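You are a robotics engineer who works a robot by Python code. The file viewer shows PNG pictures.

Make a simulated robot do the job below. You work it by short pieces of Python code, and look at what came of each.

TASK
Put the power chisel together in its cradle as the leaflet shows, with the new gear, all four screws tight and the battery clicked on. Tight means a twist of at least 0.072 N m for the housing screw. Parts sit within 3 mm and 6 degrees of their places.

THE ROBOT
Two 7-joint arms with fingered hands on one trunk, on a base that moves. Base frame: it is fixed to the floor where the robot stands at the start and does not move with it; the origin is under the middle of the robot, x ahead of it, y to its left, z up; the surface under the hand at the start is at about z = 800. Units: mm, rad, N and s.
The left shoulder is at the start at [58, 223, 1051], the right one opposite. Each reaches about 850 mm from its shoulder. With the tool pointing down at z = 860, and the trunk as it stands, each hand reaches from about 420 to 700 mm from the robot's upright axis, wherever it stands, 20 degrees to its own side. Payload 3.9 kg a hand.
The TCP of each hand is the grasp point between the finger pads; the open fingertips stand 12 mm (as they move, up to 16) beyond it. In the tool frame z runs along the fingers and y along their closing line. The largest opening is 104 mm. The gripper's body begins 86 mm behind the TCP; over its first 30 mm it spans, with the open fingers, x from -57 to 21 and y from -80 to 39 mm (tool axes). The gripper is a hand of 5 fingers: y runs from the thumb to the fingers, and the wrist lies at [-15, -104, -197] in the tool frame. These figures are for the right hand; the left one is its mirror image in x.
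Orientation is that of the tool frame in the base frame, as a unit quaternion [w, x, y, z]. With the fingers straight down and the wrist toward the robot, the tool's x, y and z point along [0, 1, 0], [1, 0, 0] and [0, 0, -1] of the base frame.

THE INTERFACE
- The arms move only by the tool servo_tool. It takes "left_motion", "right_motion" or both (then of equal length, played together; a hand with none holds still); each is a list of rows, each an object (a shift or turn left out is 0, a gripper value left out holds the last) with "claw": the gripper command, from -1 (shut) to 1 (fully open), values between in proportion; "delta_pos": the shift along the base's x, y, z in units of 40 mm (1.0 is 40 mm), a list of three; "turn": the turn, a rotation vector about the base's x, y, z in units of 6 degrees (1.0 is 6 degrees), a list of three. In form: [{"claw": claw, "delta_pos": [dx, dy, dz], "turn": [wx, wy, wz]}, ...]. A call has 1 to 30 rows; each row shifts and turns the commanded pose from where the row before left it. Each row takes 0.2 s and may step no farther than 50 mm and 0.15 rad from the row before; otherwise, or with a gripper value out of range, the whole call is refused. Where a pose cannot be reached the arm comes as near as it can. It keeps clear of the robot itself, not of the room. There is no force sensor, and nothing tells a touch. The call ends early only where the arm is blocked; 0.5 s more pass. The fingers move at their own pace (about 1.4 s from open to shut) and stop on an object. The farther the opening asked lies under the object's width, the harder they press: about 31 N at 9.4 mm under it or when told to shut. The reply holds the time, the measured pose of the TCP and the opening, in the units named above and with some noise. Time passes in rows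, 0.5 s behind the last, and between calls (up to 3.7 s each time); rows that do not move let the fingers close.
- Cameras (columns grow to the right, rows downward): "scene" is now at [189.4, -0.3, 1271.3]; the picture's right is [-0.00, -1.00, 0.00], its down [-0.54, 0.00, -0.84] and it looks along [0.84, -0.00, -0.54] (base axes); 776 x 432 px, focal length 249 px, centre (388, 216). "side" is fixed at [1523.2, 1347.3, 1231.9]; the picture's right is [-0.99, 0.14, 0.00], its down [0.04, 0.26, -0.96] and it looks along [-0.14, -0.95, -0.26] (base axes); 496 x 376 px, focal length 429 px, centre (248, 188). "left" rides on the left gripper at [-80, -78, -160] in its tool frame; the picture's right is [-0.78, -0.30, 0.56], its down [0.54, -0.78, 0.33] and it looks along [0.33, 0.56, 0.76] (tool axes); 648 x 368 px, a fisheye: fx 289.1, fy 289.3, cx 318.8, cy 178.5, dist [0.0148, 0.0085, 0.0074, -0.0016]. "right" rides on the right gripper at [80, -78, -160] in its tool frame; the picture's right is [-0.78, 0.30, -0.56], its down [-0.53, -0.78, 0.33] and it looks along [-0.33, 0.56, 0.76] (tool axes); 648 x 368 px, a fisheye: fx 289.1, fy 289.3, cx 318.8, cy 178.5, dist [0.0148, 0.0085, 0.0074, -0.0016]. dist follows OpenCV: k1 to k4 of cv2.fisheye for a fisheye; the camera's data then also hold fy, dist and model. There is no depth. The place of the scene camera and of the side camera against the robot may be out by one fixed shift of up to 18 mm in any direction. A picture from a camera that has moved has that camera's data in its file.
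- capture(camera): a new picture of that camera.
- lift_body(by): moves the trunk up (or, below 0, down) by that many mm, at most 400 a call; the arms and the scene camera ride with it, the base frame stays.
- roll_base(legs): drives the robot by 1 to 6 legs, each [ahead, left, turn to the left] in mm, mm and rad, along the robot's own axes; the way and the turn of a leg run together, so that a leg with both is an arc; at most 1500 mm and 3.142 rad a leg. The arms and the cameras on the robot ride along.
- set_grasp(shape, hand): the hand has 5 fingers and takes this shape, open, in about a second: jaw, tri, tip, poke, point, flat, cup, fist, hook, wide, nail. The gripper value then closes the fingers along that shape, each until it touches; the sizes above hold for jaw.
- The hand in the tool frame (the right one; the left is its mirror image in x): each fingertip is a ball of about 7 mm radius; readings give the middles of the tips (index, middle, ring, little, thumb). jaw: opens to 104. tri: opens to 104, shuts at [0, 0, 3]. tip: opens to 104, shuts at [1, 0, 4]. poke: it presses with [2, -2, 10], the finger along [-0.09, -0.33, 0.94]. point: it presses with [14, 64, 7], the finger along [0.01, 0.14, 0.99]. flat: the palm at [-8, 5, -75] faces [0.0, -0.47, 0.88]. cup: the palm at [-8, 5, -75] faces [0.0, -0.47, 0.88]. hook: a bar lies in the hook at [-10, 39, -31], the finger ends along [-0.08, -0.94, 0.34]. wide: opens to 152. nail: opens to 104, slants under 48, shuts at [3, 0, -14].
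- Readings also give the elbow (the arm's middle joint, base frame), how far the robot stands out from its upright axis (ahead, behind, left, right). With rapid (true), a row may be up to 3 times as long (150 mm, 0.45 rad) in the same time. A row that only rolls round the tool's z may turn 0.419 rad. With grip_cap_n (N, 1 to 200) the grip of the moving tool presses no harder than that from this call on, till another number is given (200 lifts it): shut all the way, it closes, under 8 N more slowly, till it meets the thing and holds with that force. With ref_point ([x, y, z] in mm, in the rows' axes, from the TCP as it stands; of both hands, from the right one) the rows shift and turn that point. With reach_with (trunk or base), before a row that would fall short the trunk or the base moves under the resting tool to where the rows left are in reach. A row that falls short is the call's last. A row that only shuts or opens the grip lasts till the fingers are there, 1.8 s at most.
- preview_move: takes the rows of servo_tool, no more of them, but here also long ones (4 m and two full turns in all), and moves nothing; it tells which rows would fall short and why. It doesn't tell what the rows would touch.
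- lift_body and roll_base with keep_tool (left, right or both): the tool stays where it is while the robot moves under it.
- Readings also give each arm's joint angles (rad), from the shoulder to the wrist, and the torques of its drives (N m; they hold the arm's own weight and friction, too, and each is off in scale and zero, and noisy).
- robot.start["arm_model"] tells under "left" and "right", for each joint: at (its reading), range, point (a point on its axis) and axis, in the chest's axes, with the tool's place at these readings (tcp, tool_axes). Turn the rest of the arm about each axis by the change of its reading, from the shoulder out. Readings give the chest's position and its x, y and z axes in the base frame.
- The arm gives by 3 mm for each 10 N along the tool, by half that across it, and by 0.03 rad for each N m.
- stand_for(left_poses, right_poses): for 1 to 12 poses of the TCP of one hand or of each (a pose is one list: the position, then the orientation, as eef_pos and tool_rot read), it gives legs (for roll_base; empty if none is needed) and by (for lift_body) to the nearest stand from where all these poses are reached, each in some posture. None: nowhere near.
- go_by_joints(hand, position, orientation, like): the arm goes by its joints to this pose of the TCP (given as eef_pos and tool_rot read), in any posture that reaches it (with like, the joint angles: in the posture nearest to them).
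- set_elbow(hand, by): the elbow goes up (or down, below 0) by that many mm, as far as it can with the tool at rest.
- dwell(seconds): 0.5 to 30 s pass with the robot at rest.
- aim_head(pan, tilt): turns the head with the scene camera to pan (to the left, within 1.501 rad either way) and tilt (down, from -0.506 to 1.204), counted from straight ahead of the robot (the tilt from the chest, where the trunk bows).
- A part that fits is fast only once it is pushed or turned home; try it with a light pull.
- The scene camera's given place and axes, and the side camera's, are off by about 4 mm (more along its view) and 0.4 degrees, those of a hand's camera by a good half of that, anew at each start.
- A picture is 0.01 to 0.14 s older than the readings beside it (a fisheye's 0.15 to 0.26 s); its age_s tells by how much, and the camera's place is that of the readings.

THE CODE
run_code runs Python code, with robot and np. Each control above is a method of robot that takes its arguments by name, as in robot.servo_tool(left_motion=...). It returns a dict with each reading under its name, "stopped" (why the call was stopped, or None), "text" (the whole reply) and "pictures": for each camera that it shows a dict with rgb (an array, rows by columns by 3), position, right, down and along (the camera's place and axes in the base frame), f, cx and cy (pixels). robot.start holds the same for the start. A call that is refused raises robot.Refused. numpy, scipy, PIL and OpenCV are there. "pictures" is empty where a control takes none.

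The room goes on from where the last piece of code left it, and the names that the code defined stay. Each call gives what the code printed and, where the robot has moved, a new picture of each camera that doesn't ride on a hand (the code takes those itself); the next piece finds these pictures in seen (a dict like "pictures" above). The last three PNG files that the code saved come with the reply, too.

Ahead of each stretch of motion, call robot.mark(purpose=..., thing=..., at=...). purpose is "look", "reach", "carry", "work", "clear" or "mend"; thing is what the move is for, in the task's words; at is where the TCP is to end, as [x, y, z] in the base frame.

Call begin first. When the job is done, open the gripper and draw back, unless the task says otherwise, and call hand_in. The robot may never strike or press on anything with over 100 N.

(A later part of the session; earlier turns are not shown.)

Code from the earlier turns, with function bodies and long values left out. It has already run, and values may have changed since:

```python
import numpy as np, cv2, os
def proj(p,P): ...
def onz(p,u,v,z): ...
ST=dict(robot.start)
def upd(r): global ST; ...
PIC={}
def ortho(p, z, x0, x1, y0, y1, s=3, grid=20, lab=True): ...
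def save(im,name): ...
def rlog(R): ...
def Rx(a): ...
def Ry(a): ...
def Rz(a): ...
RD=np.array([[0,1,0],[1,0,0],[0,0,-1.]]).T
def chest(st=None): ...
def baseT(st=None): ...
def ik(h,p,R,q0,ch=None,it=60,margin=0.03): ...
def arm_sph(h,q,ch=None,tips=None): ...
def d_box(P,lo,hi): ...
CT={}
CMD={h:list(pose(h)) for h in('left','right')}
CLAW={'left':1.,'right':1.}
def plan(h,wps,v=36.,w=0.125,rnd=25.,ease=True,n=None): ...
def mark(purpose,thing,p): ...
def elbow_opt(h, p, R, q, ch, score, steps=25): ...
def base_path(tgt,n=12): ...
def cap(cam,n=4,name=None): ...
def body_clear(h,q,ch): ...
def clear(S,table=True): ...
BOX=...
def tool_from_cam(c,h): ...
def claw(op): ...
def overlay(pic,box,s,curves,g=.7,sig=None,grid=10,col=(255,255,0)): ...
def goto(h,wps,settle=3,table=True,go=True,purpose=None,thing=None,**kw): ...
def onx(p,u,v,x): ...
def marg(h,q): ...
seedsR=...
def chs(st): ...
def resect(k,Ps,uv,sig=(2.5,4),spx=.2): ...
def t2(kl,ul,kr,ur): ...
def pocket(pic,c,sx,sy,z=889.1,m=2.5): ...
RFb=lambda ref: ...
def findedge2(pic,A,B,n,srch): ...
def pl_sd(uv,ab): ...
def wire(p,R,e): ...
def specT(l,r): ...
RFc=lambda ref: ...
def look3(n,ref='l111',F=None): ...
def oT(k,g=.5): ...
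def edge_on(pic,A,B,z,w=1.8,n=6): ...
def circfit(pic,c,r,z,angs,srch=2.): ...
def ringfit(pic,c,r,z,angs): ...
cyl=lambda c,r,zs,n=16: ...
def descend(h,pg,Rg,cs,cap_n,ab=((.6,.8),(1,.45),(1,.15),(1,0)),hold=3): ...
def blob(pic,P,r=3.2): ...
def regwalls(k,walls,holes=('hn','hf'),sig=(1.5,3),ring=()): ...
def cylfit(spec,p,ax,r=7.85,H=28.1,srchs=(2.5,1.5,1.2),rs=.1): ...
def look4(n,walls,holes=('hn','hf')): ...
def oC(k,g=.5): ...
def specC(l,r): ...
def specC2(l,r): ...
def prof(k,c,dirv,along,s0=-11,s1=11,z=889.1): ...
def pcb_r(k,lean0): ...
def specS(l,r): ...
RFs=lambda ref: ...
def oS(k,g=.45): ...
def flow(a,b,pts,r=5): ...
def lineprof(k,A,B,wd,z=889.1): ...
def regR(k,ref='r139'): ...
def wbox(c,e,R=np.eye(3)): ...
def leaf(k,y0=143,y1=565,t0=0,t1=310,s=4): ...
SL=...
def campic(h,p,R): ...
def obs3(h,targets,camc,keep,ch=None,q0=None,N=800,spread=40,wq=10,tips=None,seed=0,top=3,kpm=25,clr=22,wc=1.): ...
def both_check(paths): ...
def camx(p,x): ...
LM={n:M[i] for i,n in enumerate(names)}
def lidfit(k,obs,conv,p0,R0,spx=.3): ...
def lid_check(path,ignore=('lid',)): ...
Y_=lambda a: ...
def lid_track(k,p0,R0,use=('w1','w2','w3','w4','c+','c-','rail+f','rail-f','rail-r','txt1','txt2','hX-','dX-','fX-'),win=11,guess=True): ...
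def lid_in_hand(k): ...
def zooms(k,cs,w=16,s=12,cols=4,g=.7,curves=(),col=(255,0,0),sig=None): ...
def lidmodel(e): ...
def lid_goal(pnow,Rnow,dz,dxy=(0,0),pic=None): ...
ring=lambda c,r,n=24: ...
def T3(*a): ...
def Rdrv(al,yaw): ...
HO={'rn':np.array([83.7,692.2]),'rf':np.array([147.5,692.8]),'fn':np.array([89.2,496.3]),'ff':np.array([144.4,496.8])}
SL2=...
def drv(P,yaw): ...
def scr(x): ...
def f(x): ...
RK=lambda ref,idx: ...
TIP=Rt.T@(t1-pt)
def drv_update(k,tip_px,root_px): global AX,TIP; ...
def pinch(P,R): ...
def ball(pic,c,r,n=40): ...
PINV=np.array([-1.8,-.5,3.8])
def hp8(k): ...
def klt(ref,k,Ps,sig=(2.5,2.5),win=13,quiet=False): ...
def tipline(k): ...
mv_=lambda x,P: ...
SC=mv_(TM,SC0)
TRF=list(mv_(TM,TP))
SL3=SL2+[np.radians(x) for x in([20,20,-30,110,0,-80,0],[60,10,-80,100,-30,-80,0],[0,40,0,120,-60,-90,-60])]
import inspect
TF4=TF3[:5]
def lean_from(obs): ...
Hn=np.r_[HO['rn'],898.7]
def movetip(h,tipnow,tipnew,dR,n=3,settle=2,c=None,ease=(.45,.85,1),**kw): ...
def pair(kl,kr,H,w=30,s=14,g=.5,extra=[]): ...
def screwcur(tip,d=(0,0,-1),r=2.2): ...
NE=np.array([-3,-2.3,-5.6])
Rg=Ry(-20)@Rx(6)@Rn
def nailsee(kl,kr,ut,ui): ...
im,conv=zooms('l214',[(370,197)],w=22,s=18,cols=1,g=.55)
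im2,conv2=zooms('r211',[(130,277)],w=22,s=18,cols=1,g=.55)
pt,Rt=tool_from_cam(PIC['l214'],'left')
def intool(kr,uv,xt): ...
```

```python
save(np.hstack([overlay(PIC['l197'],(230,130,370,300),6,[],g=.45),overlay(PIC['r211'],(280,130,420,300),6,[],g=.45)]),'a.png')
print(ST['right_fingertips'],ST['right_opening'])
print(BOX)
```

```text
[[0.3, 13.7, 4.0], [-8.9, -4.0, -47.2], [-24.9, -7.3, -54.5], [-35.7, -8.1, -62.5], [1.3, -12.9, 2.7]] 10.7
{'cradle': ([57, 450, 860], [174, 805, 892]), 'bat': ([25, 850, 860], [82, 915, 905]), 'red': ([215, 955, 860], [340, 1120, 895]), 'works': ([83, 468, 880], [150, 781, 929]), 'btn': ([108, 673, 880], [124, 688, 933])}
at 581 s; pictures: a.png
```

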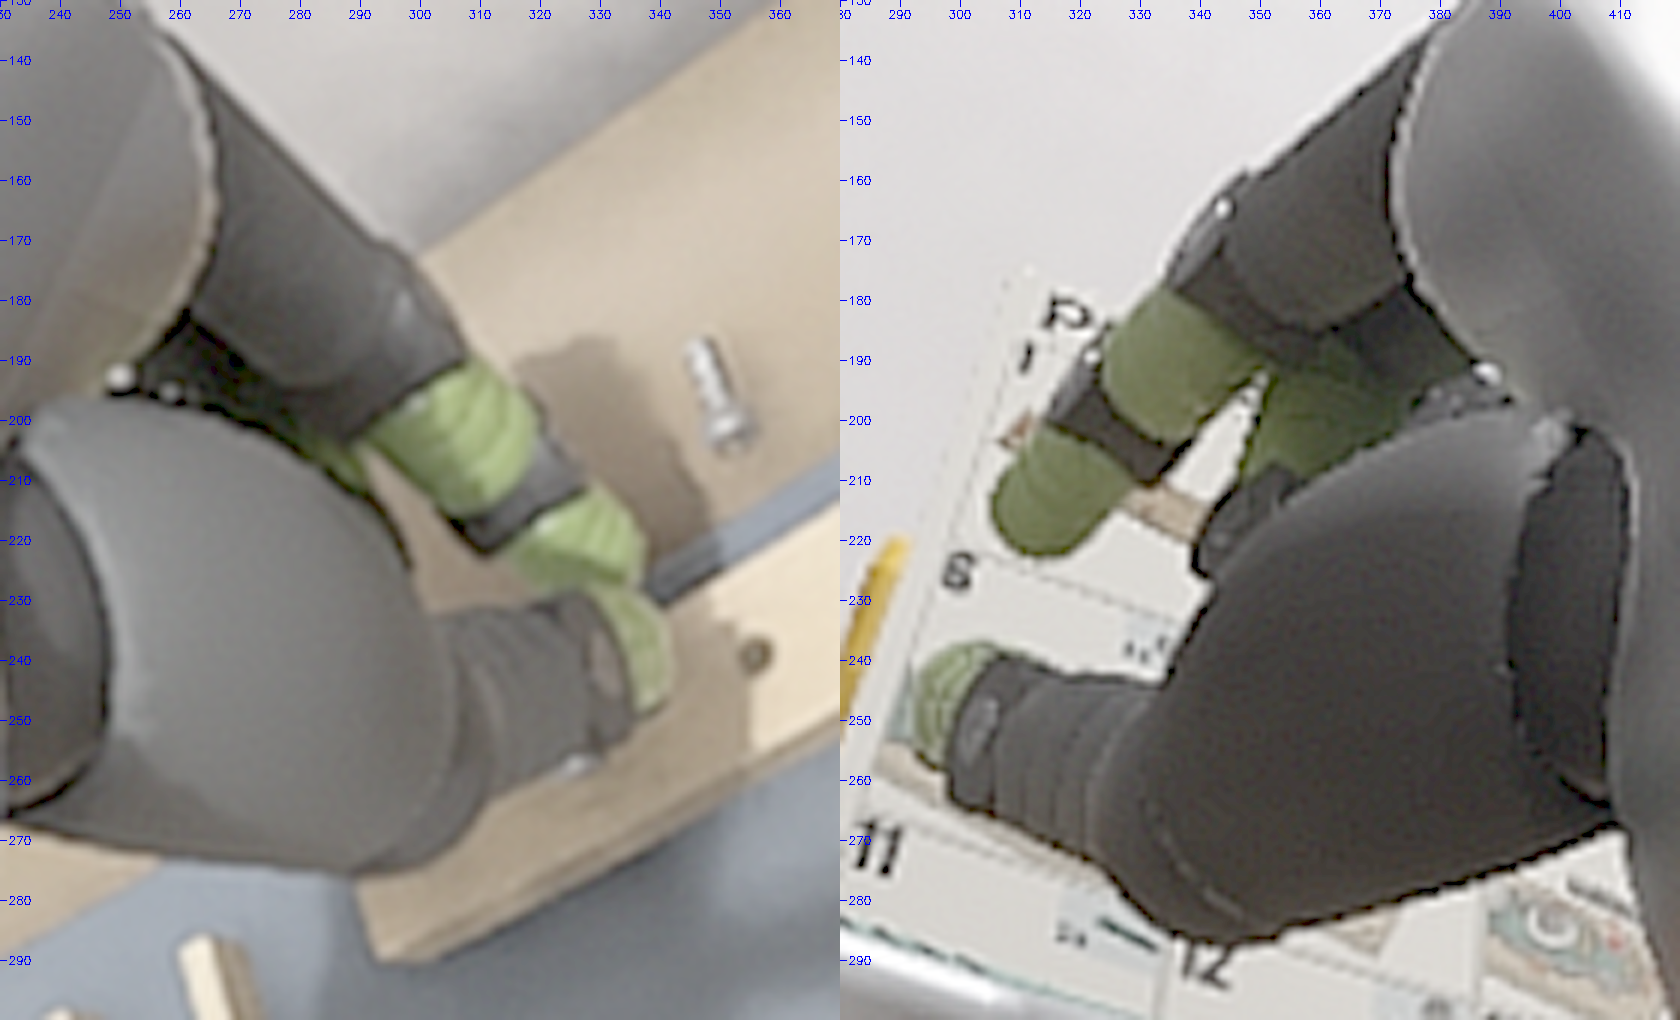

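```python
HWY=np.array([[470,16.5],[505,16.5],[532,34.3],[586,34.3],[597,26.8],[668,26.8],[678,22],[708,22],[722,31.6],[780,31.6]])
def axX(Y): return 116.8+(115.5-116.8)*(Y-496.5)/(692.5-496.5)
_ol=np.vstack([np.c_[axX(HWY[:,0])-HWY[:,1],HWY[:,0]],np.c_[axX(HWY[::-1,0])+HWY[::-1,1],HWY[::-1,0]]])
def sd_poly(P,V):
    A=V; B=np.roll(V,-1,0); E=B-A; D=P[:,None,:2]-A[None]; t=np.clip((D*E).sum(2)/(E*E).sum(1),0,1); d=np.linalg.norm(D-t[...,None]*E,axis=2).min(1)
    y=P[:,None,1]; cross=((A[:,1]>y)!=(B[:,1]>y))&(P[:,None,0]<A[:,0]+(y-A[:,1])*E[:,0]/np.where(E[:,1]==0,1e-9,E[:,1])); return np.where(cross.sum(1)%2,-d,d)
def sd_ext(d2,z,top,r=0.):
    a,b=d2+r,z-top+r; return np.minimum(np.maximum(a,b),0)+np.hypot(np.maximum(a,0),np.maximum(b,0))-r
def sd_scene(P):
    z=P[:,2]; d={'lid':sd_ext(sd_poly(P,_ol),z,923.9,2.)}
    def lug(c,r,top):
        x=np.clip(P[:,0],min(c[0],116),max(c[0],116)); return sd_ext(np.hypot(P[:,0]-x,P[:,1]-c[1])-r,z,top)
    d['lug']=np.min([lug(HO[k_],7.6,898.7) for k_ in HO]+[lug((82.9,629.3),5.8,900.5),lug((152.7,749.4),5.8,900.5)],0)
    d['top']=np.min([d_box(P,lo,hi) for lo,hi in(([88.5,727,900],[92.5,772,928]),([137.7,727,900],[141.7,772,928]),([109,673,900],[122.5,688,932]),([108,450,897],[125,470,910]))],0)
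    d['clamp']=np.min([d_box(P,lo,hi) for lo,hi in(([70,549,860],[82,565,885]),([150,549,860],[163,565,885]),([70,760,860],[84,777,885]),([147,760,860],[160,777,885]))],0)
    d['cradle']=d_box(P,[57,450,850],[174,805,876.8]); d['table']=d_box(P,[0,0,830],[640,2500,860]); return d
def fingers(shape,dist,h='left'):
    # sample spheres along the finger bones, tool frame; dist = distance of the two tip centres
    if shape=='nail':
        a=(dist-18)/2; m=-2.3*np.clip((29-dist)/11,0,1); ch_=[[(-3.6,9+a+m,-14,7),(-2,25.3+a+m,-14.5,7),(-4,42+.8*a+m,-34.5,8),(-8,28,-78,10)],[(-2.9,-9-a+m,-15,7.4),(.5,-31-a+m,-19.5,8),(3,-43-.6*a+m,-52,11),(0,-33,-92,16)]]
    else:
        a=(dist-26.6)/2; ch_=[[(-1.5,13.4+a,4,7),(-2,21.5+.85*a,-9,7),(-4,30+.55*a,-33,8),(-8,28,-78,10)],[(-2,-13.2-a,3,7.4),(0,-20.5-.85*a,-18.7,8),(2,-33-.5*a,-52,11),(0,-30,-92,16)]]
    ch_+=[[(9.3,-4,-49,7),(9,1,-32,7),(10.5,27,-32,9),(12,33,-79,10)],[(25,-7,-56,7),(25,-2,-39,7),(27,24,-38,9),(29,29,-80,10)],[(36,-8,-63,7),(37,-3,-48,7),(41,17,-48,8),(45,22,-84,10)]]
    S=[];N=[]
    for nm,c in zip(('index','thumb','middle','ring','little'),ch_):
        c=np.array(c,float)
        for i in range(3):
            for t in np.linspace(0,1,6)[:-1 if i<2 else None]: S.append(c[i]+(c[i+1]-c[i])*t); N.append(f'{nm}{i+t:.1f}')
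    S=np.array(S); S[:,0]*=1 if h=='left' else -1; return S,N
def fclear(p,R,shape,dist,h='left',skip=()):
    S,N=fingers(shape,dist,h); P=p+S[:,:3]@R.T; out={}
    for k_,v in sd_scene(P).items():
        v=v-S[:,3]; out[k_]=(round(float(v.min()),1),N[int(v.argmin())])
    return {k_:v for k_,v in out.items() if v[0]<12 and k_ not in skip}
# check against the contacts met so far
for kl,dist in(('l203',14.7),('l205',11),('l207',29.7),('l208',29),('l209',30),('l210',30),('l211',30),('l212',30),('l213',30),('l214',14)):
    pt,Rt=tool_from_cam(PIC[kl],'left'); print(kl,fclear(pt,Rt,'nail',dist))
```

```text
l203 {'lid': (-1.0, 'index1.0'), 'top': (6.7, 'ring1.6')}
l205 {'lid': (-0.5, 'index1.0'), 'top': (6.2, 'ring1.6')}
l207 {}
l208 {'lid': (0.8, 'index0.6'), 'top': (2.4, 'thumb1.0')}
l209 {'lid': (-1.5, 'index1.0'), 'top': (-1.0, 'thumb1.0')}
l210 {'lid': (-2.4, 'index1.0'), 'top': (1.7, 'thumb1.0')}
l211 {'lid': (-3.1, 'index1.0'), 'top': (1.7, 'thumb1.0')}
l212 {'lid': (-3.6, 'index1.0'), 'top': (2.0, 'thumb1.0')}
l213 {'lid': (-2.5, 'index1.0'), 'top': (1.7, 'thumb1.0')}
l214 {'lid': (-3.3, 'index1.0'), 'top': (8.5, 'thumb1.0')}
at 581 s; pictures: none, as the robot has not moved
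```

```python
src=inspect.getsource(fingers).replace('(-2,25.3+a+m,-14.5,7)','(-4,25.3+a+m,-14.5,7)').replace('(10.5,27,-32,9)','(12,30,-28.5,9)').replace('(27,24,-38,9)','(28,26,-35,9)')
exec(src)
for kl,dist in(('l203',14.7),('l205',11),('l208',29),('l209',30),('l210',30),('l212',30),('l213',30)):
    pt,Rt=tool_from_cam(PIC[kl],'left'); print(kl,fclear(pt,Rt,'nail',dist))
H0=np.array([63.6,665.4,881.8]); yaw0=-38.5
q0=np.array(ST['left_joint angles']); ch=chest()
for lam in(0,10,20,30,40):
  for tau in(0,8,14):
    R=Rz(yaw0)@Ry(-tau)@Rx(lam)@RD   # top toward the head's side, and toward the near side
    p=H0+[0,0,1.5]-R@PINV
    q,e1,e2=ik('left',p,R,q0,ch,it=40); cam=p+R@CT['left'][0]
    S,N=fingers('tip',31); P=p+S[:,:3]@R.T
    print(lam,tau,fclear(p,R,'tip',31),'tips z',P[0].round(1),P[16].round(1),'marg',round(marg('left',q)),round(e1,1),'cam',cam.round())
```

```text
l203 {'lid': (-1.9, 'middle2.0'), 'top': (5.0, 'ring1.6')}
l205 {'lid': (-3.5, 'middle2.0'), 'top': (4.8, 'ring1.6')}
l208 {'lid': (1.0, 'index0.0'), 'top': (2.4, 'thumb1.0')}
l209 {'lid': (-1.2, 'thumb0.8'), 'top': (-1.0, 'thumb1.0')}
l210 {'lid': (-1.1, 'middle2.0'), 'top': (1.7, 'thumb1.0')}
l212 {'lid': (-1.9, 'index0.0'), 'top': (2.0, 'thumb1.0')}
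l213 {'lid': (-0.8, 'index0.2'), 'top': (1.7, 'thumb1.0')}
0 0 {'lid': (-16.1, 'middle2.0'), 'lug': (6.3, 'index1.4'), 'top': (-3.6, 'ring2.2'), 'cradle': (-0.7, 'index0.0')} tips z [ 76.4 655.6 883.1] [ 51.8 674.5 884.1] marg 23 0.0 cam [ -46.  653. 1045.]
0 8 {'lid': (-12.4, 'middle2.0'), 'lug': (9.0, 'index1.2'), 'top': (1.5, 'ring2.0'), 'cradle': (-0.1, 'thumb0.0')} tips z [ 76.3 655.7 885.3] [ 51.8 674.5 882. ] marg 19 0.0 cam [ -63.  666. 1033.]
0 14 {'lid': (-9.3, 'middle2.0'), 'lug': (11.0, 'index1.0'), 'top': (5.1, 'ring2.0'), 'cradle': (-1.2, 'thumb0.0')} tips z [ 76.1 655.9 887. ] [ 52.  674.4 880.5] marg 15 0.0 cam [ -74.  676. 1022.]
10 0 {'lid': (-12.5, 'middle2.0'), 'lug': (3.4, 'index1.4'), 'top': (3.4, 'ring2.0'), 'cradle': (-0.6, 'index0.0')} tips z [ 76.4 655.6 883.2] [ 51.7 674.4 884.1] marg 16 0.0 cam [ -62.  632. 1029.]
10 8 {'lid': (-8.5, 'middle2.0'), 'lug': (6.8, 'index1.2'), 'top': (6.7, 'ring2.0'), 'cradle': (-0.0, 'thumb0.0')} tips z [ 76.3 655.7 885.4] [ 51.8 674.4 882. ] marg 10 0.0 cam [ -78.  644. 1017.]
10 14 {'lid': (-5.0, 'middle2.0'), 'lug': (9.2, 'index1.2'), 'top': (10.4, 'ring2.0'), 'cradle': (-1.2, 'thumb0.0')} tips z [ 76.1 655.9 887.1] [ 51.9 674.3 880.4] marg 6 0.0 cam [ -88.  652. 1006.]
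20 0 {'lid': (-8.7, 'middle2.0'), 'lug': (0.6, 'index1.4'), 'top': (10.9, 'ring2.0'), 'cradle': (-0.6, 'index0.0')} tips z [ 76.4 655.7 883.2] [ 51.7 674.3 884. ] marg 9 0.0 cam [ -77.  613. 1009.]
20 8 {'lid': (-4.6, 'middle2.0'), 'lug': (4.8, 'index1.4'), 'cradle': (-0.0, 'thumb0.0')} tips z [ 76.3 655.7 885.5] [ 51.7 674.3 881.9] marg 3 0.0 cam [-90. 623. 997.]
20 14 {'lid': (-1.0, 'middle2.0'), 'lug': (7.2, 'index1.2'), 'cradle': (-1.2, 'thumb0.0')} tips z [ 76.1 655.9 887.1] [ 51.9 674.1 880.4] marg 2 0.0 cam [-99. 630. 986.]
30 0 {'lid': (-4.8, 'middle2.0'), 'lug': (-1.6, 'index1.4'), 'cradle': (-0.5, 'index0.0')} tips z [ 76.4 655.7 883.3] [ 51.6 674.2 883.9] marg 3 0.0 cam [-90. 597. 985.]
30 8 {'lid': (-0.8, 'middle2.0'), 'lug': (2.4, 'index1.4'), 'cradle': (-0.1, 'thumb0.0')} tips z [ 76.3 655.8 885.5] [ 51.6 674.2 881.8] marg 2 0.0 cam [-100.  606.  973.]
30 14 {'lid': (2.7, 'middle2.0'), 'lug': (5.4, 'index1.2'), 'cradle': (-1.2, 'thumb0.0')} tips z [ 76.1 656.  887.2] [ 51.8 674.  880.3] marg 2 0.0 cam [-107.  611.  963.]
40 0 {'lid': (-1.1, 'middle2.0'), 'lug': (-3.2, 'index1.6'), 'cradle': (-0.5, 'index0.0')} tips z [ 76.4 655.7 883.3] [ 51.5 674.2 883.8] marg 2 0.0 cam [-99. 585. 957.]
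40 8 {'lid': (2.8, 'middle2.0'), 'lug': (0.5, 'index1.4'), 'cradle': (-0.1, 'thumb0.0')} tips z [ 76.3 655.8 885.6] [ 51.6 674.1 881.7] marg 3 0.0 cam [-107.  591.  946.]
40 14 {'lid': (5.9, 'index0.0'), 'lug': (3.6, 'index1.4'), 'cradle': (-1.2, 'thumb0.0')} tips z [ 76.  656.  887.2] [ 51.8 674.  880.2] marg 2 0.0 cam [-111.  595.  936.]
at 581 s; pictures: none, as the robot has not moved
```

```python
src=src.replace('(12,30,-28.5,9)','(12,29,-30,9)'); exec(src)
import itertools
def hole_scan(hole,shape,h,base,ys,ls,ts,depth=3.):
    res=[]
    for y,l,t in itertools.product(ys,ls,ts):
        R=Rz(y)@Ry(l)@Rx(t)@base
        sg=np.array([1 if h=='left' else -1,1,1])
        if shape=='tip': p=np.r_[HO[hole],898.7-depth+16+3.6+1]-R@(PINV*sg); dist=24
        else: p=np.r_[HO[hole],898.7-depth+16+1]-R@(NE*sg); dist=18
        c=fclear(p,R,shape,dist,h); m=min([v[0] for v in c.values()]+[12]); res.append((m,y,l,t,min(c.values())[1] if c else ''))
    return sorted(res,reverse=True)
for hole in('rf','ff'):
    for shape in('tip','nail'):
        for ls in((0,),(10,),(20,)):
            print(hole,shape,hole_scan(hole,shape,'left',Rdrv(0,0),range(-25,26,5),ls,(-10,-5,0,5,10))[:3])
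```

```text
rf tip [(1.5, 5, 0, 5, 'thumb0.0'), (1.5, 0, 0, -5, 'thumb0.4'), (1.3, 5, 0, 0, 'thumb0.4')]
rf tip [(2.4, 0, 10, -5, 'thumb0.0'), (2.2, -5, 10, -10, 'index0.4'), (2.0, 5, 10, 10, 'thumb0.0')]
rf tip [(2.8, 0, 20, 0, 'thumb0.0'), (2.8, -5, 20, -10, 'index0.0'), (2.5, 5, 20, 10, 'thumb0.0')]
rf nail [(-0.6, 10, 0, 10, 'thumb0.8'), (-0.7, 5, 0, 10, 'index1.0'), (-1.3, 15, 0, 10, 'thumb0.6')]
rf nail [(0.1, 5, 10, 10, 'index1.0'), (-0.1, 10, 10, 10, 'thumb0.8'), (-1.0, 5, 10, 5, 'thumb0.8')]
rf nail [(0.9, 5, 20, 10, 'index1.0'), (0.5, 10, 20, 10, 'thumb1.0'), (0.3, -5, 20, -10, 'index1.0')]
ff tip [(1.1, -10, 0, 0, 'index0.6'), (1.1, -10, 0, -5, 'thumb0.4'), (1.0, -5, 0, 10, 'thumb0.0')]
ff tip [(1.9, -10, 10, 5, 'index0.6'), (1.9, -10, 10, 0, 'thumb0.0'), (1.7, -10, 10, -5, 'thumb0.0')]
ff tip [(2.0, -10, 20, 0, 'thumb0.0'), (1.9, -5, 20, 10, 'thumb0.0'), (1.7, -10, 20, 5, 'index0.0')]
ff nail [(0.6, -5, 0, 10, 'index1.0'), (-0.3, 0, 0, 10, 'thumb0.6'), (-1.2, -5, 0, 5, 'thumb1.0')]
ff nail [(1.4, -5, 10, 10, 'index1.0'), (0.8, 0, 10, 10, 'thumb0.8'), (0.1, -15, 10, -10, 'index1.0')]
ff nail [(2.2, -5, 20, 10, 'index1.0'), (1.5, 0, 20, 10, 'thumb1.0'), (1.4, -10, 20, 0, 'thumb1.0')]
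at 581 s; pictures: none, as the robot has not moved
```

```python
def post2(h,p,R,ch,seeds,full=False):
    b=(-99,None)
    for q0 in seeds:
        q,e1,e2=ik(h,np.array(p,float),R,np.array(q0),ch,it=40)
        if e1>.5 or e2>.003: continue
        def sc_(q):
            S=arm_sph(h,q,ch)[27:]; cm=min(a for a,b_ in clear(S).values())
            return min(marg(h,q),np.degrees(q[3])-25,body_clear(h,q,ch),cm-10)
        s=elbow_opt(h,np.array(p,float),R,q,ch,sc_,14)
        if s[0]>b[0]: b=s
    return b
print(np.degrees(SL).round().tolist(),len(SL2),len(SL3))
CG=np.array([-3.2,-2,-6.6])   # screw axis in the nail cage
def horiz(hole,al,yaw): R=Rdrv(al,yaw); return np.r_[HO[hole],906.5]-R@CG,R
b0=baseT(); print(b0)
qn=np.array(ST['left_joint angles'])
for name,st,dz in(('here',b0,0),('here-low',b0,-150),('back100',b0+[-100,0,0],0),('back150,-100',b0+[-150,-100,0],0),('back150,-100 low',b0+[-150,-100,0],-150)):
    c_,C_=chs(st); ch=(c_+[0,0,dz],C_)
    for hole in('rn','fn'):
        out=[]
        for al,yaw in((75,0),(75,15),(85,0),(85,15)):
            s,q=post2('left',*horiz(hole,al,yaw),ch,[qn]+list(SL[:3])); out.append((al,yaw,round(s),None if q is None else np.degrees(q).round().astype(int).tolist()))
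        print(name,hole,out)
```

```text
[[102.0, 66.0, -123.0, 129.0, 17.0, -54.0, 99.0], [89.0, 8.0, -107.0, 105.0, 57.0, -100.0, 135.0], [100.0, 40.0, -100.0, 70.0, 20.0, -50.0, 100.0], [60.0, 50.0, -80.0, 125.0, 80.0, -70.0, 120.0], [60.0, 60.0, -90.0, 80.0, 0.0, -60.0, 0.0], [80.0, 80.0, -120.0, 90.0, 60.0, -90.0, -60.0], [90.0, 90.0, -130.0, 100.0, -90.0, 90.0, 90.0], [70.0, 70.0, -100.0, 80.0, -150.0, 90.0, 150.0], [100.0, 100.0, -130.0, 100.0, 100.0, -90.0, -120.0], [90.0, 60.0, -110.0, 100.0, 120.0, -80.0, 60.0]] 5 8
[-256.2  908.1  -46.1]
here rn [(75, 0, 7, [48, 23, -101, 120, -34, -108, 16]), (75, 15, 2, [95, -15, -144, 111, 44, -113, 85]), (85, 0, -1, [51, 20, -109, 114, -40, -112, 15]), (85, 15, -99, None)]
here fn [(75, 0, 22, [56, -1, -92, 78, -22, -89, 17]), (75, 15, 12, [57, -11, -92, 63, -18, -98, 21]), (85, 0, 20, [55, -3, -97, 73, -29, -90, 16]), (85, 15, 9, [53, -14, -90, 56, -31, -97, 16])]
here-low rn [(75, 0, 8, [122, -5, -134, 136, 41, -106, 76]), (75, 15, 10, [124, -12, -132, 126, 60, -105, 80]), (85, 0, 6, [124, -17, -141, 134, 45, -109, 82]), (85, 15, 4, [122, -18, -136, 123, 60, -111, 79])]
here-low fn [(75, 0, 19, [98, -4, -113, 93, 22, -96, 35]), (75, 15, 11, [96, -12, -113, 79, 30, -104, 36]), (85, 0, 15, [98, -8, -119, 91, 17, -100, 34]), (85, 15, 7, [94, -15, -117, 76, 24, -108, 32])]
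back100 rn [(75, 0, 26, [46, 37, -89, 117, -32, -89, 15]), (75, 15, 12, [45, 27, -85, 109, -31, -103, 15]), (85, 0, 20, [52, 34, -101, 112, -38, -95, 19]), (85, 15, -99, None)]
back100 fn [(75, 0, 31, [60, 8, -91, 76, -19, -77, 19]), (75, 15, 20, [61, -3, -91, 61, -15, -87, 22]), (85, 0, 29, [55, 6, -89, 71, -32, -77, 16]), (85, 15, 17, [58, -6, -91, 54, -26, -87, 19])]
back150,-100 rn [(75, 0, 18, [31, 57, -76, 126, -38, -76, 18]), (75, 15, 20, [36, 47, -79, 122, -34, -95, 17]), (85, 0, 22, [30, 54, -81, 122, -50, -80, 18]), (85, 15, 27, [17, 40, -60, 117, -53, -86, 4])]
back150,-100 fn [(75, 0, 40, [51, 27, -82, 96, -26, -75, 13]), (75, 15, 29, [46, 16, -72, 86, -31, -86, 9]), (85, 0, 37, [51, 25, -87, 92, -36, -78, 15]), (85, 15, 27, [47, 15, -78, 82, -38, -88, 10])]
back150,-100 low rn [(75, 0, -99, None), (75, 15, 5, [69, 51, -88, 139, -8, -110, 13]), (85, 0, -99, None), (85, 15, -99, None)]
back150,-100 low fn [(75, 0, 30, [99, 26, -117, 110, 10, -85, 33]), (75, 15, 21, [106, 13, -126, 101, 28, -94, 45]), (85, 0, 25, [84, 28, -105, 109, -7, -90, 18]), (85, 15, 16, [105, 8, -131, 99, 24, -99, 44])]
at 581 s; pictures: none, as the robot has not moved
```

```python
RL=Ry(12)@Rdrv(0,0); pL=np.r_[HO['rf'],917]-RL@PINV
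ch=chest(); qL,e1,e2=ik('left',pL,RL,qn,ch,it=60); print(np.degrees(qL).round(),marg('left',qL),e1)
tipsT=np.array([[-1.5,12,4],[9,-4,-47],[25,-7,-55],[36,-8,-62],[-2,-12,3.]])
keep=[arm_sph('left',qL,ch,tipsT)]
Rk=Rx(-12)@RD
for p_,R_ in(([260,770,965],Rz(-40)@Rk),([170,710,950],Rz(-80)@Rk)):
    q_,_,_=ik('left',np.array(p_,float),R_,qL,ch,it=60); keep.append(arm_sph('left',q_,ch,tipsT)); print(np.degrees(q_).round(),marg('left',q_))
keep=np.vstack(keep)
import time; t0=time.time()
res=obs3('right',[[147.5,692.8,903],[147.5,692.8,930],[255,770,950]],[200,490,1020],keep,N=1500,spread=25,wq=6,top=4)
print(time.time()-t0)
```

```text
[  95.   53. -115.  108.   91.  -30.   11.] 32.14755416197752 0.01414839177286697
[ 102.   70. -114.  119.   55.  -49.   73.] 24.93970191129402
[ 101.   58. -117.  113.   83.  -33.   27.] 30.34194938380564
173 p [ 248.  662. 1084.] cam [ 124.  521. 1033.] rot [-28. -79.  89.] q [  88.   -6. -113.   30. -162.  -79. -170.] uv [[73.0, 24.0], [108.0, 26.0], [166.0, 136.0]] d [217. 202. 294.] occ [52. 52. 52.] keep 30 clr 82.0 body 195
180 p [ 221.  656. 1100.] cam [ 113.  508. 1035.] rot [-24. -85.  90.] q [  87.   -3. -110.   31. -162.  -86. -170.] uv [[55.0, 58.0], [87.0, 62.0], [140.0, 164.0]] d [230. 216. 310.] occ [52. 52. 52.] keep 41 clr 82.0 body 201
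181 p [ 258.  610. 1010.] cam [ 121.  478. 1051.] rot [-43. -47. 105.] q [  96.  -11. -139.   30. -162.  -69. -170.] uv [[257.0, 24.0], [284.0, 28.0], [323.0, 121.0]] d [262. 248. 337.] occ [52. 52. 22.] keep 25 clr 32.0 body 169
198 p [ 182.  704. 1120.] cam [ 124.  522. 1085.] rot [-17. -84. 111.] q [  95.   -9. -119.   30. -162.  -99. -170.] uv [[35.0, 119.0], [60.0, 125.0], [122.0, 238.0]] d [251. 232. 312.] occ [52. 52. 52.] keep 25 clr 130.0 body 172
11.812886953353882
at 581 s; pictures: none, as the robot has not moved
```

```python
print({k_:v for k_,v in ST.items() if not k_.startswith(('left_','right_')) and k_ not in('text','pictures')})
print(chest()[0],np.degrees(rlog(chest()[1])))
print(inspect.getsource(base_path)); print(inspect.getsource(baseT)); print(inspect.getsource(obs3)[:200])
ks=[k_ for k_ in PIC if k_[0]=='d']; print(ks)
save(np.vstack([np.hstack([np.clip(PIC[k_]['rgb'],0,255).astype(np.uint8) for k_ in ks[i:i+3]]) for i in(0,3)]),'a.png')
```

```text
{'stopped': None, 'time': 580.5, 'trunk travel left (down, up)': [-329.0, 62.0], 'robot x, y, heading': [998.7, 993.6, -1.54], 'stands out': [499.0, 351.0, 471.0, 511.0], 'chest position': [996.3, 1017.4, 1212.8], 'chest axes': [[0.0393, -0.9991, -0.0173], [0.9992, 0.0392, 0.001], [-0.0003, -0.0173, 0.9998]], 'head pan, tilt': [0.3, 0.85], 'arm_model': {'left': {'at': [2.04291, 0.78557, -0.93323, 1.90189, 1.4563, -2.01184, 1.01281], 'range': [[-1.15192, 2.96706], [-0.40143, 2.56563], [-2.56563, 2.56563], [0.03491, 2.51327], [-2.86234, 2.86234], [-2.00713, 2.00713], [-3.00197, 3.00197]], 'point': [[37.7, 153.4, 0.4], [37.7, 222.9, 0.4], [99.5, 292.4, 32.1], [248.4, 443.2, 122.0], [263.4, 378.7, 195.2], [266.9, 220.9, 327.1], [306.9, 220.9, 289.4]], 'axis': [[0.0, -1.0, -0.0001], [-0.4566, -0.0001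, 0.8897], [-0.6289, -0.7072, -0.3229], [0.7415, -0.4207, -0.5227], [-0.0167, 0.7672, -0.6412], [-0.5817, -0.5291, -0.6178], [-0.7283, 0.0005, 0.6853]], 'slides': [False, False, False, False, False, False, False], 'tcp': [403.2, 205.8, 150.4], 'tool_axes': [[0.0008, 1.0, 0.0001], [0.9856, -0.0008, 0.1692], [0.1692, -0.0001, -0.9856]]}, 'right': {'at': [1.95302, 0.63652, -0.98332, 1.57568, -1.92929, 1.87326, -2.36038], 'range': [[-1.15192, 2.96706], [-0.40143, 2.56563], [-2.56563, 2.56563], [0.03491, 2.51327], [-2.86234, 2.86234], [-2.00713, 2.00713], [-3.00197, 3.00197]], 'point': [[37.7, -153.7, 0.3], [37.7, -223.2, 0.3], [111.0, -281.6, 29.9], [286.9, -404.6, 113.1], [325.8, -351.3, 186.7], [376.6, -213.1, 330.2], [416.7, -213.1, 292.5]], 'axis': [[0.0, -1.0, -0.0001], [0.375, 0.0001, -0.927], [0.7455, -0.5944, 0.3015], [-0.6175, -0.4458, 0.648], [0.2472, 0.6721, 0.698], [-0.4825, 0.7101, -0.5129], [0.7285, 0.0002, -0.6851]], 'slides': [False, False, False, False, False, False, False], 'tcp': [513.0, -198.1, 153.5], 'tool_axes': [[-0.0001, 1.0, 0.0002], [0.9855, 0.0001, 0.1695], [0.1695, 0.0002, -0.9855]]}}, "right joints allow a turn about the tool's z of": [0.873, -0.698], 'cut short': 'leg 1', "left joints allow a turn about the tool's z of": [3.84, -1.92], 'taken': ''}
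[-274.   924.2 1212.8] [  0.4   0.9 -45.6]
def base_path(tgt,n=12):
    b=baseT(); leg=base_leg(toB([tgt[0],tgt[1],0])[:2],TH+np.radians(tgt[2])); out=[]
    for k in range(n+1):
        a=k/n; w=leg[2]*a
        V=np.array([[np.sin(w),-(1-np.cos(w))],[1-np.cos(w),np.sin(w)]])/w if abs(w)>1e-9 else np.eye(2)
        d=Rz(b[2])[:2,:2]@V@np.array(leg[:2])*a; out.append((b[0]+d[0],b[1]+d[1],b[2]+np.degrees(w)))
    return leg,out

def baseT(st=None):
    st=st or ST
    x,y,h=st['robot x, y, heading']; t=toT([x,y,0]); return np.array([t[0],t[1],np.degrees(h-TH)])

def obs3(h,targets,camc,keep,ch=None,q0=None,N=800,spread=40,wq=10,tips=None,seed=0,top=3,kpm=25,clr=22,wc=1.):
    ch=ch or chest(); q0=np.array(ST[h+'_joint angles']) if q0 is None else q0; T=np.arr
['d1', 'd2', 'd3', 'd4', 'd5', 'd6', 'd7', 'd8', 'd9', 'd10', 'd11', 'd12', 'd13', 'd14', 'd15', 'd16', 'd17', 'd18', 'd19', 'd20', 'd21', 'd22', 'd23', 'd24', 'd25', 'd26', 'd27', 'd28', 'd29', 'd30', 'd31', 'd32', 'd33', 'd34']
at 581 s; pictures: a.png
```

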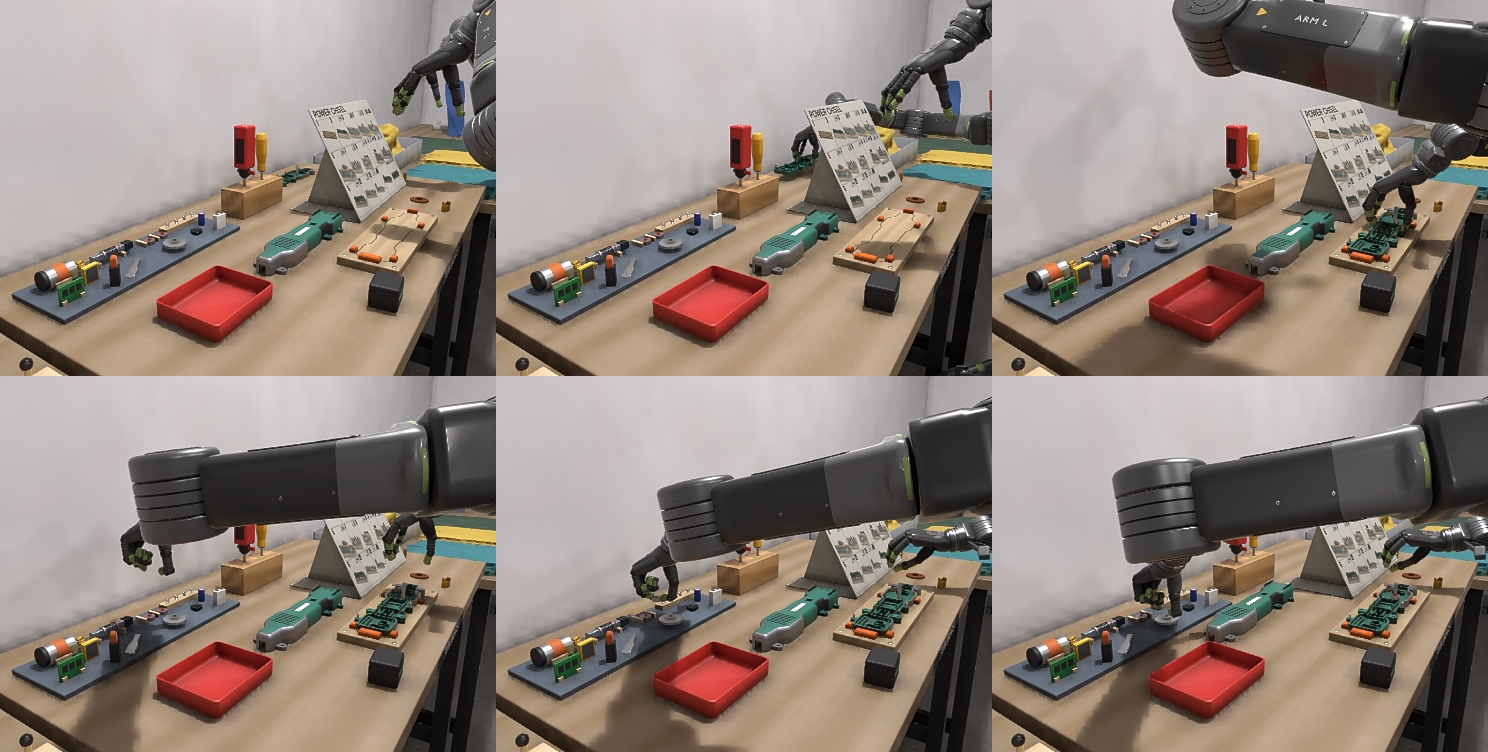

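```python
print(np.degrees(seedsR).round().tolist())
def drvpose(hole,yaw,z=905): R=Rdrv(55,yaw); return np.r_[HO[hole],z]-R@TIP,R
qh=np.radians([56,-1,-92,78,-22,-89,17]); qrack=np.radians([81,40,-103,43,64,-51,65]); qd=np.radians([90,20,-110,100,30,-90,50])
KP={'rack':('left',[550,860,892],Rx(-12)@RD,[qrack]),'s1':('left',[600,816,860],Rdrv(25,0),[qrack,qd]),'rf':('left',pL,RL,[qL]),'ff':('left',np.r_[HO['ff'],920],Rz(-8)@RL,[qL]),
 'rnH':('left',*horiz('rn',80,5),[qh]),'fnH':('left',*horiz('fn',80,10),[qh]),'drv':('left',[490,645,1010],Rdrv(55,0),[qd,qrack]),'drvUp':('left',[490,645,1090],Rdrv(55,0),[qd,qrack]),
 'blade':('left',[455,1055,872],Rz(36)@RD,[qrack]),'nose':('left',[116,400,900],RD,[qrack])}
def score_stand(st,keys=KP,dz=0):
    c_,C_=chs(np.array(st,float)); ch=(c_+[0,0,dz],C_); return {k_:round(post2(h,p,R,ch,sd)[0]) for k_,(h,p,R,sd) in keys.items()}
t0=time.time()
for st in([-256,908,-46],[-230,850,-40],[-230,800,-35],[-230,800,-45],[-230,750,-30],[-230,750,-42],[-230,700,-25]):
    c_,C_=chs(np.array(st,float)); sh=c_+C_@[37.7,-223,0]; print(st,score_stand(st),'Rsh',sh.round(),round(np.linalg.norm(sh-[150,420,1050])))
print(time.time()-t0)
```

```text
[[91.0, 43.0, -129.0, 83.0, -123.0, -29.0, -159.0], [100.0, 20.0, -100.0, 100.0, -90.0, 90.0, -60.0], [112.0, 36.0, -56.0, 90.0, -111.0, 107.0, -135.0], [90.0, 20.0, -100.0, 100.0, 60.0, -80.0, 100.0]]
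[-256, 908, -46] {'rack': 35, 's1': -99, 'rf': 36, 'ff': 37, 'rnH': 2, 'fnH': 14, 'drv': 49, 'drvUp': 51, 'blade': 43, 'nose': -99} Rsh [-406.  741. 1212.] 662
[-230, 850, -40] {'rack': 42, 's1': -99, 'rf': 29, 'ff': 44, 'rnH': -14, 'fnH': 13, 'drv': 58, 'drvUp': 59, 'blade': 44, 'nose': -99} Rsh [-362.  668. 1212.] 592
[-230, 800, -35] {'rack': 38, 's1': -99, 'rf': 27, 'ff': 46, 'rnH': -16, 'fnH': 9, 'drv': 59, 'drvUp': 57, 'blade': 48, 'nose': 5} Rsh [-346.  607. 1212.] 554
[-230, 800, -45] {'rack': 49, 's1': 5, 'rf': 19, 'ff': 51, 'rnH': -27, 'fnH': 0, 'drv': 49, 'drvUp': 47, 'blade': 49, 'nose': 18} Rsh [-378.  630. 1212.] 591
[-230, 750, -30] {'rack': 33, 's1': -99, 'rf': 26, 'ff': 48, 'rnH': -37, 'fnH': 6, 'drv': 58, 'drvUp': 57, 'blade': 52, 'nose': 9} Rsh [-329.  548. 1212.] 521
[-230, 750, -42] {'rack': 47, 's1': -3, 'rf': 17, 'ff': 44, 'rnH': -52, 'fnH': -18, 'drv': 46, 'drvUp': 45, 'blade': 52, 'nose': 21} Rsh [-368.  573. 1212.] 564
[-230, 700, -25] {'rack': 26, 's1': -99, 'rf': 26, 'ff': 50, 'rnH': -51, 'fnH': 4, 'drv': 59, 'drvUp': 57, 'blade': 52, 'nose': 12} Rsh [-311.  490. 1212.] 493
4.006902456283569
at 581 s; pictures: none, as the robot has not moved
```

```python
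for ls in((0,),(-10,),(-15,),(-20,)): print(ls,hole_scan('rn','tip','left',Rdrv(0,0),range(-15,16,5),ls,(-10,-5,0,5,10),depth=4)[:4])
for t_ in(-10,-5,0,5,10):
    R=Ry(-15)@Rx(t_)@Rdrv(0,0); p=np.r_[HO['rn'],915.3]-R@PINV; print(t_,fclear(p,R,'tip',24),fclear(p,R,'tip',32))
Rk=Rx(15)@RD
pk=np.array([549,847.3,889])-Rk@PINV
path=plan('left',[(CMD['left'][0]+[-4,0,35],Rg,1),([250,790,985],Rz(-50)@Rx(15)@RD,claw(40)),([500,845,950],Rk,claw(16)),(pk+[0,0,22],Rk,claw(14),14),(pk,Rk,claw(14))],v=40)
both_check({'left':path});
save(np.hstack([overlay(PIC[k_],(290,190,370,270),7,[],g=.7) for k_ in('l192','l194','l195')]),'a.png')
```

```text
(0,) [(0.9, -5, 0, 5, 'thumb0.2'), (0.8, -5, 0, 10, 'index1.0'), (0.6, 0, 0, 0, 'index0.6'), (0.3, 5, 0, -10, 'thumb0.6')]
(-10,) [(2.0, -5, -10, 10, 'index0.8'), (1.8, -5, -10, 5, 'thumb0.0'), (1.7, 5, -10, -10, 'index0.4'), (1.7, 0, -10, 0, 'index0.6')]
(-15,) [(2.3, 0, -15, 0, 'index0.4'), (2.3, -5, -15, 10, 'thumb0.0'), (2.1, 0, -15, -5, 'thumb0.4'), (2.0, -5, -15, 5, 'thumb0.0')]
(-20,) [(2.5, -5, -20, 10, 'thumb0.0'), (2.4, 0, -20, -5, 'thumb0.0'), (2.3, 0, -20, 0, 'index0.0'), (2.1, 5, -20, -10, 'index0.0')]
-10 {'lid': (1.3, 'thumb0.6'), 'lug': (8.5, 'thumb0.0'), 'top': (7.8, 'thumb1.0')} {'lid': (-1.0, 'thumb0.6'), 'lug': (9.2, 'thumb0.0'), 'top': (5.0, 'thumb1.0')}
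-5 {'lid': (2.1, 'thumb0.4'), 'lug': (9.4, 'thumb0.0'), 'top': (10.1, 'thumb1.0')} {'lid': (-0.2, 'thumb0.4'), 'lug': (10.4, 'thumb0.0'), 'top': (7.1, 'thumb0.8')}
0 {'lid': (2.3, 'index0.4'), 'lug': (10.2, 'index0.0')} {'lid': (0.6, 'index0.0'), 'lug': (11.6, 'thumb0.0'), 'top': (9.0, 'thumb0.8')}
5 {'lid': (1.6, 'index0.8'), 'lug': (9.2, 'index0.0')} {'lid': (0.1, 'index0.6'), 'lug': (10.5, 'index0.0'), 'top': (10.7, 'thumb0.6')}
10 {'lid': (0.8, 'index0.8'), 'lug': (8.1, 'index0.0')} {'lid': (-0.5, 'index0.6'), 'lug': (9.2, 'index0.0')}
gap [74, 87, 115, 148, 185, 220, 233, 240, 247, 262, 285, 314, 326, 326, 326, 326, 326, 326, 326, 326]
left 20 rows; ik err 0.0 q [  84.   41. -107.   44.   60.  -61.   60.] {'wall': (56.0, 7, 19), 'tools': (46.0, 25, 19), 'cradle': (38.0, 0, 0), 'works': (1.0, 0, 0), 'btn': (19.0, 0, 0), 'table': (37.0, 0, 19)}
at 581 s; pictures: a.png
```

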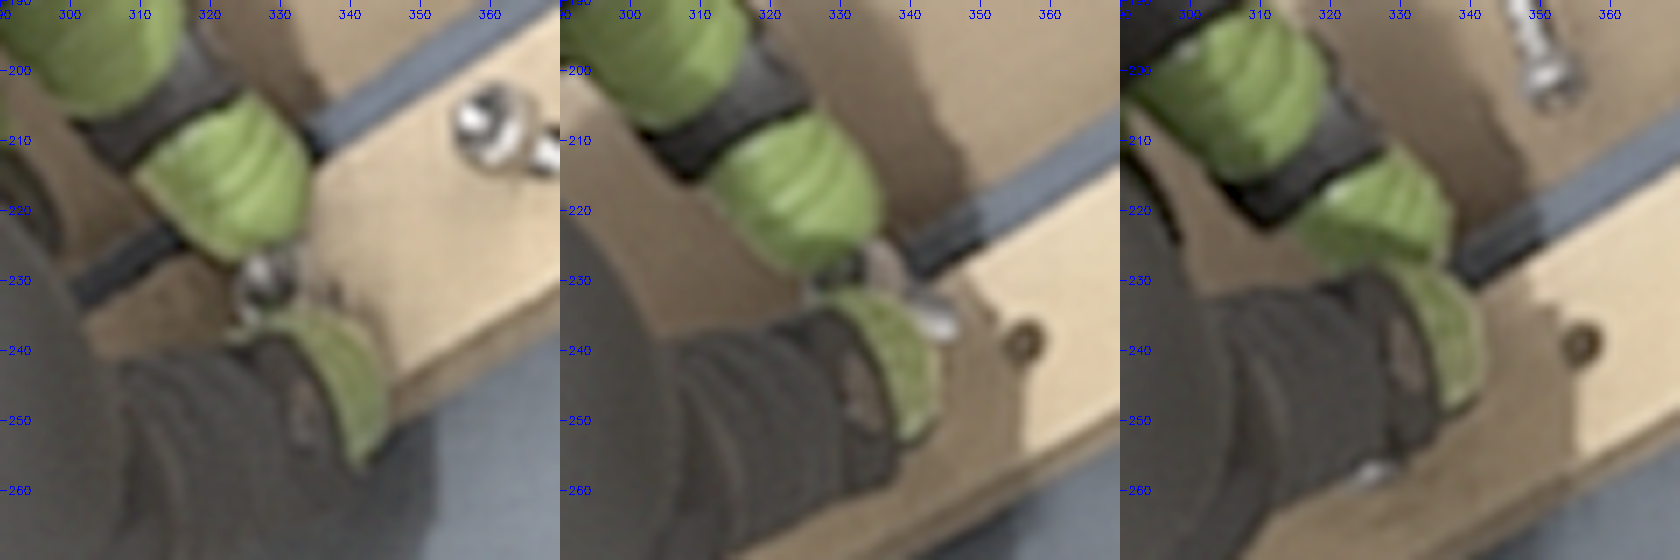

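```python
p0=CMD['left'][0].copy()
goto('left',[(p0+[-6,0,22],Rg,claw(2)),([120,715,975],Ry(-12)@Rdrv(0,8),claw(2))],settle=0,purpose='clear',thing='housing screw',grip_cap_n=40)
mark('reach','housing screw',pk+[0,0,22])
upd(robot.set_grasp(shape='tip',hand='left')); CLAW['left']=1
goto('left',[([280,800,985],Rz(-45)@Rx(15)@RD,claw(40)),([500,845,950],Rk,claw(14)),(pk+[-2,0,24],Rk,claw(13),14)],v=40,settle=4)
cap('left',6,'l215'); k='l215'; print(ST['left_fingertips'])
save(overlay(PIC[k],(260,130,500,330),6,[TRF,ring(SC[2],5),ring(SC[3],5),ring(SC[1]-[0,0,7.7],3),ring(SC[0]-[0,0,7.7],3)],col=(255,0,0)),'a.png')
```

```text
left 4 rows; ik err 0.0 q [  97.   52. -107.  133.   45.  -61.   55.] {'cradle': (35.0, 0, 0), 'works': (-1.0, 0, 0), 'btn': (19.0, 0, 0)}
left at [120.9 715.6 974.2] rot [  8.9 -10.  -81.8] err [ 0.9  0.6 -0.8] [0.16, -0.23, -0.17] open 0.0 q [  96.   52. -107.  133.   44.  -62.   55.] elbow [ 243. 1071. 1231.] t 582.5
left 22 rows; ik err 0.0 q [  86.   43. -106.   47.   59.  -64.   60.] {'wall': (36.0, 1, 17), 'tools': (47.0, 25, 17), 'works': (33.0, 16, 0), 'btn': (36.0, 0, 0), 'table': (45.0, 16, 17)}
left at [549.1 848.1 915.4] rot [15.1  0.1  0.1] err [ 1.6  0.1 -1.7] [0.12, 0.06, 0.07] open 12.3 q [  87.   44. -106.   49.   59.  -65.   60.] elbow [ 239. 1023. 1193.] t 588.8
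[[-0.6, 13.5, 3.2], [8.9, -4.3, -47.5], [25.1, -6.7, -54.7], [36.4, -8.4, -63.0], [0.5, -14.0, 2.9]]
at 589 s; pictures: scene, side, a.png
```

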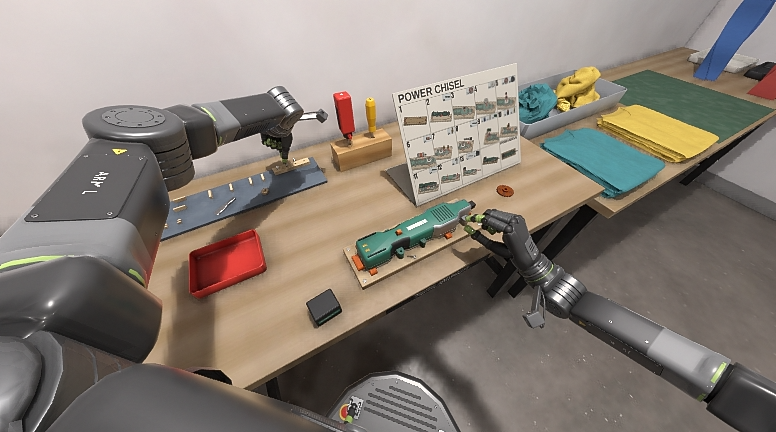

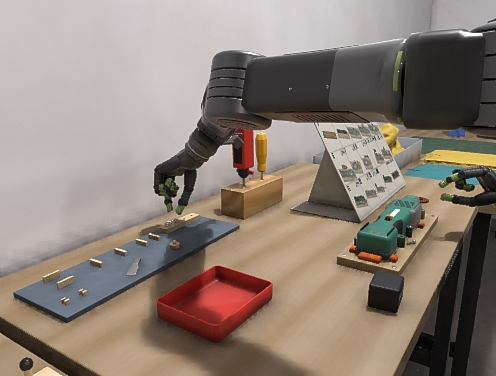

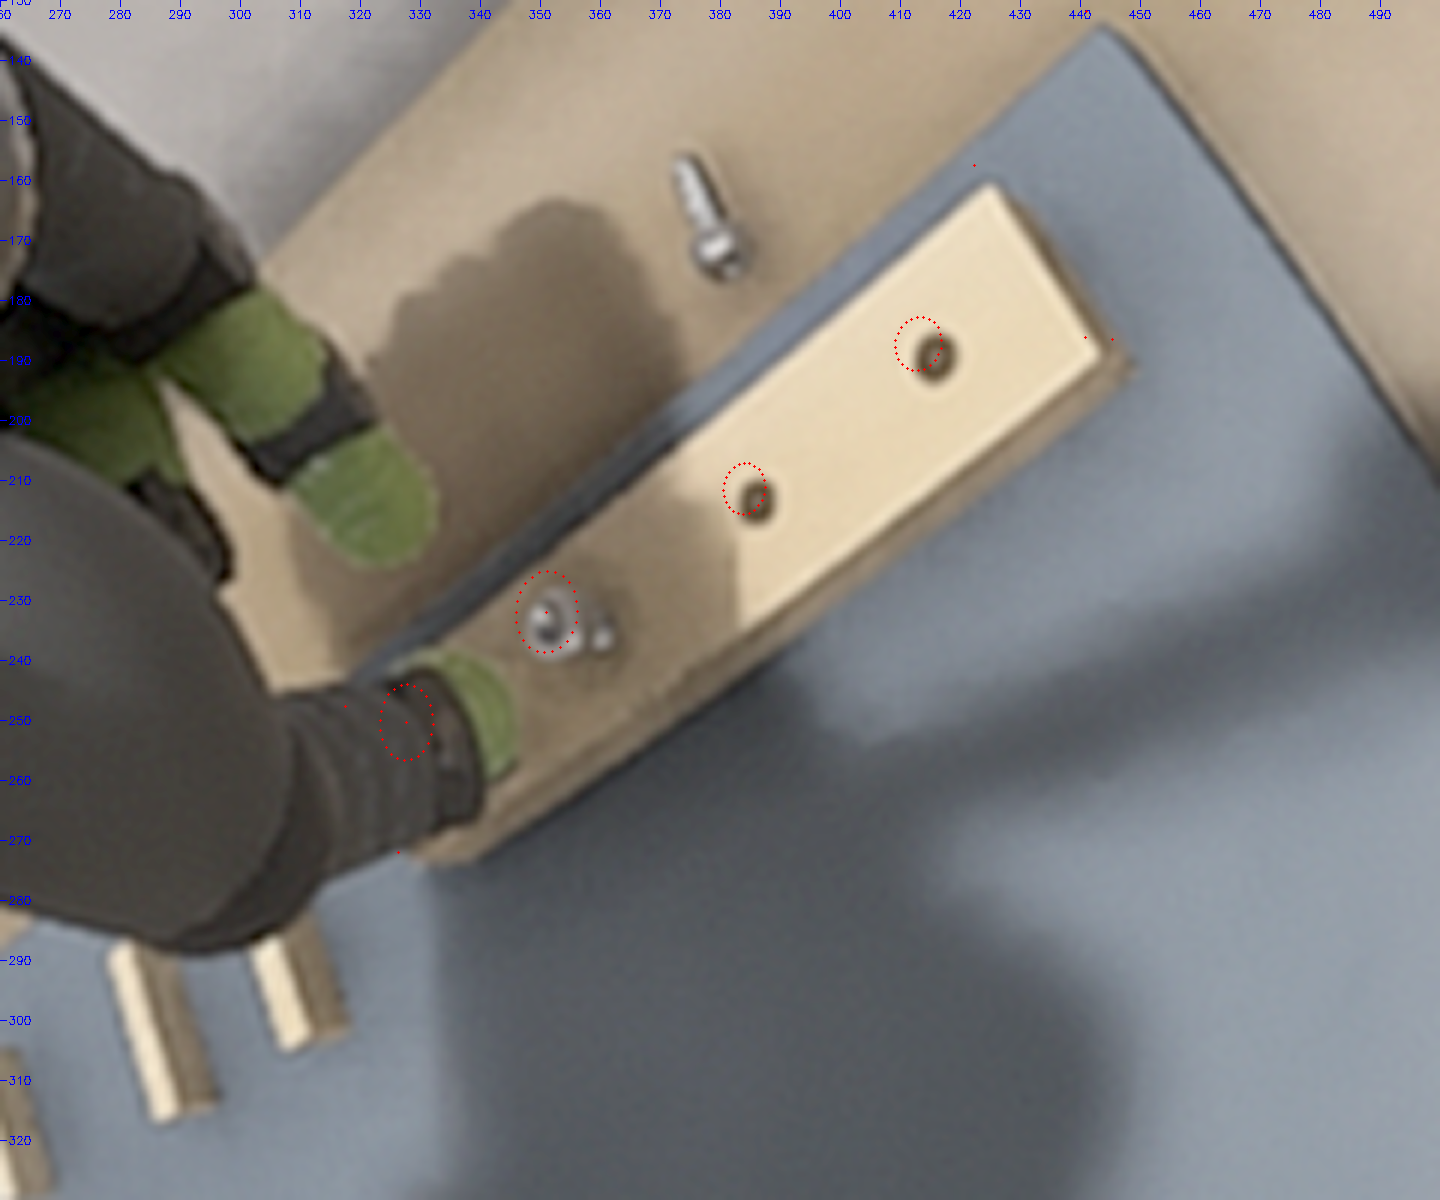

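```python
klt('l197','l201',TF4[:4],sig=(2,1.2))
im,conv=zooms('l215',[(415.7,189.5),(386.3,213.6),(425,160.5),(443.7,189),(444,134),(353,234)],w=10,s=15,cols=6,g=.8)
im2,conv2=zooms('l197',[(382,218),(356,239),(397.3,196.2),(412,220),(415,176),(503,336)],w=10,s=15,cols=6,g=.8)
im3,conv3=zooms('l201',[(356,239),(330,258),(372,217),(385,243),(390,195),(470,360)],w=10,s=15,cols=6,g=.8)
save(np.vstack([im,im2,im3]),'a.png')
print(proj(PIC['l192'],(lambda a:(a[0]+a[1]@PINV)[None])(tool_from_cam(PIC['l192'],'left'))))
```

```text
klt l201 4 of 4 med 0.09 [ 2.1  1.8 -0.3  0.1 -0.1 -0.5] sd [0.3 0.3 0.4]
[[328.2 231.3]]
at 589 s; pictures: a.png
```

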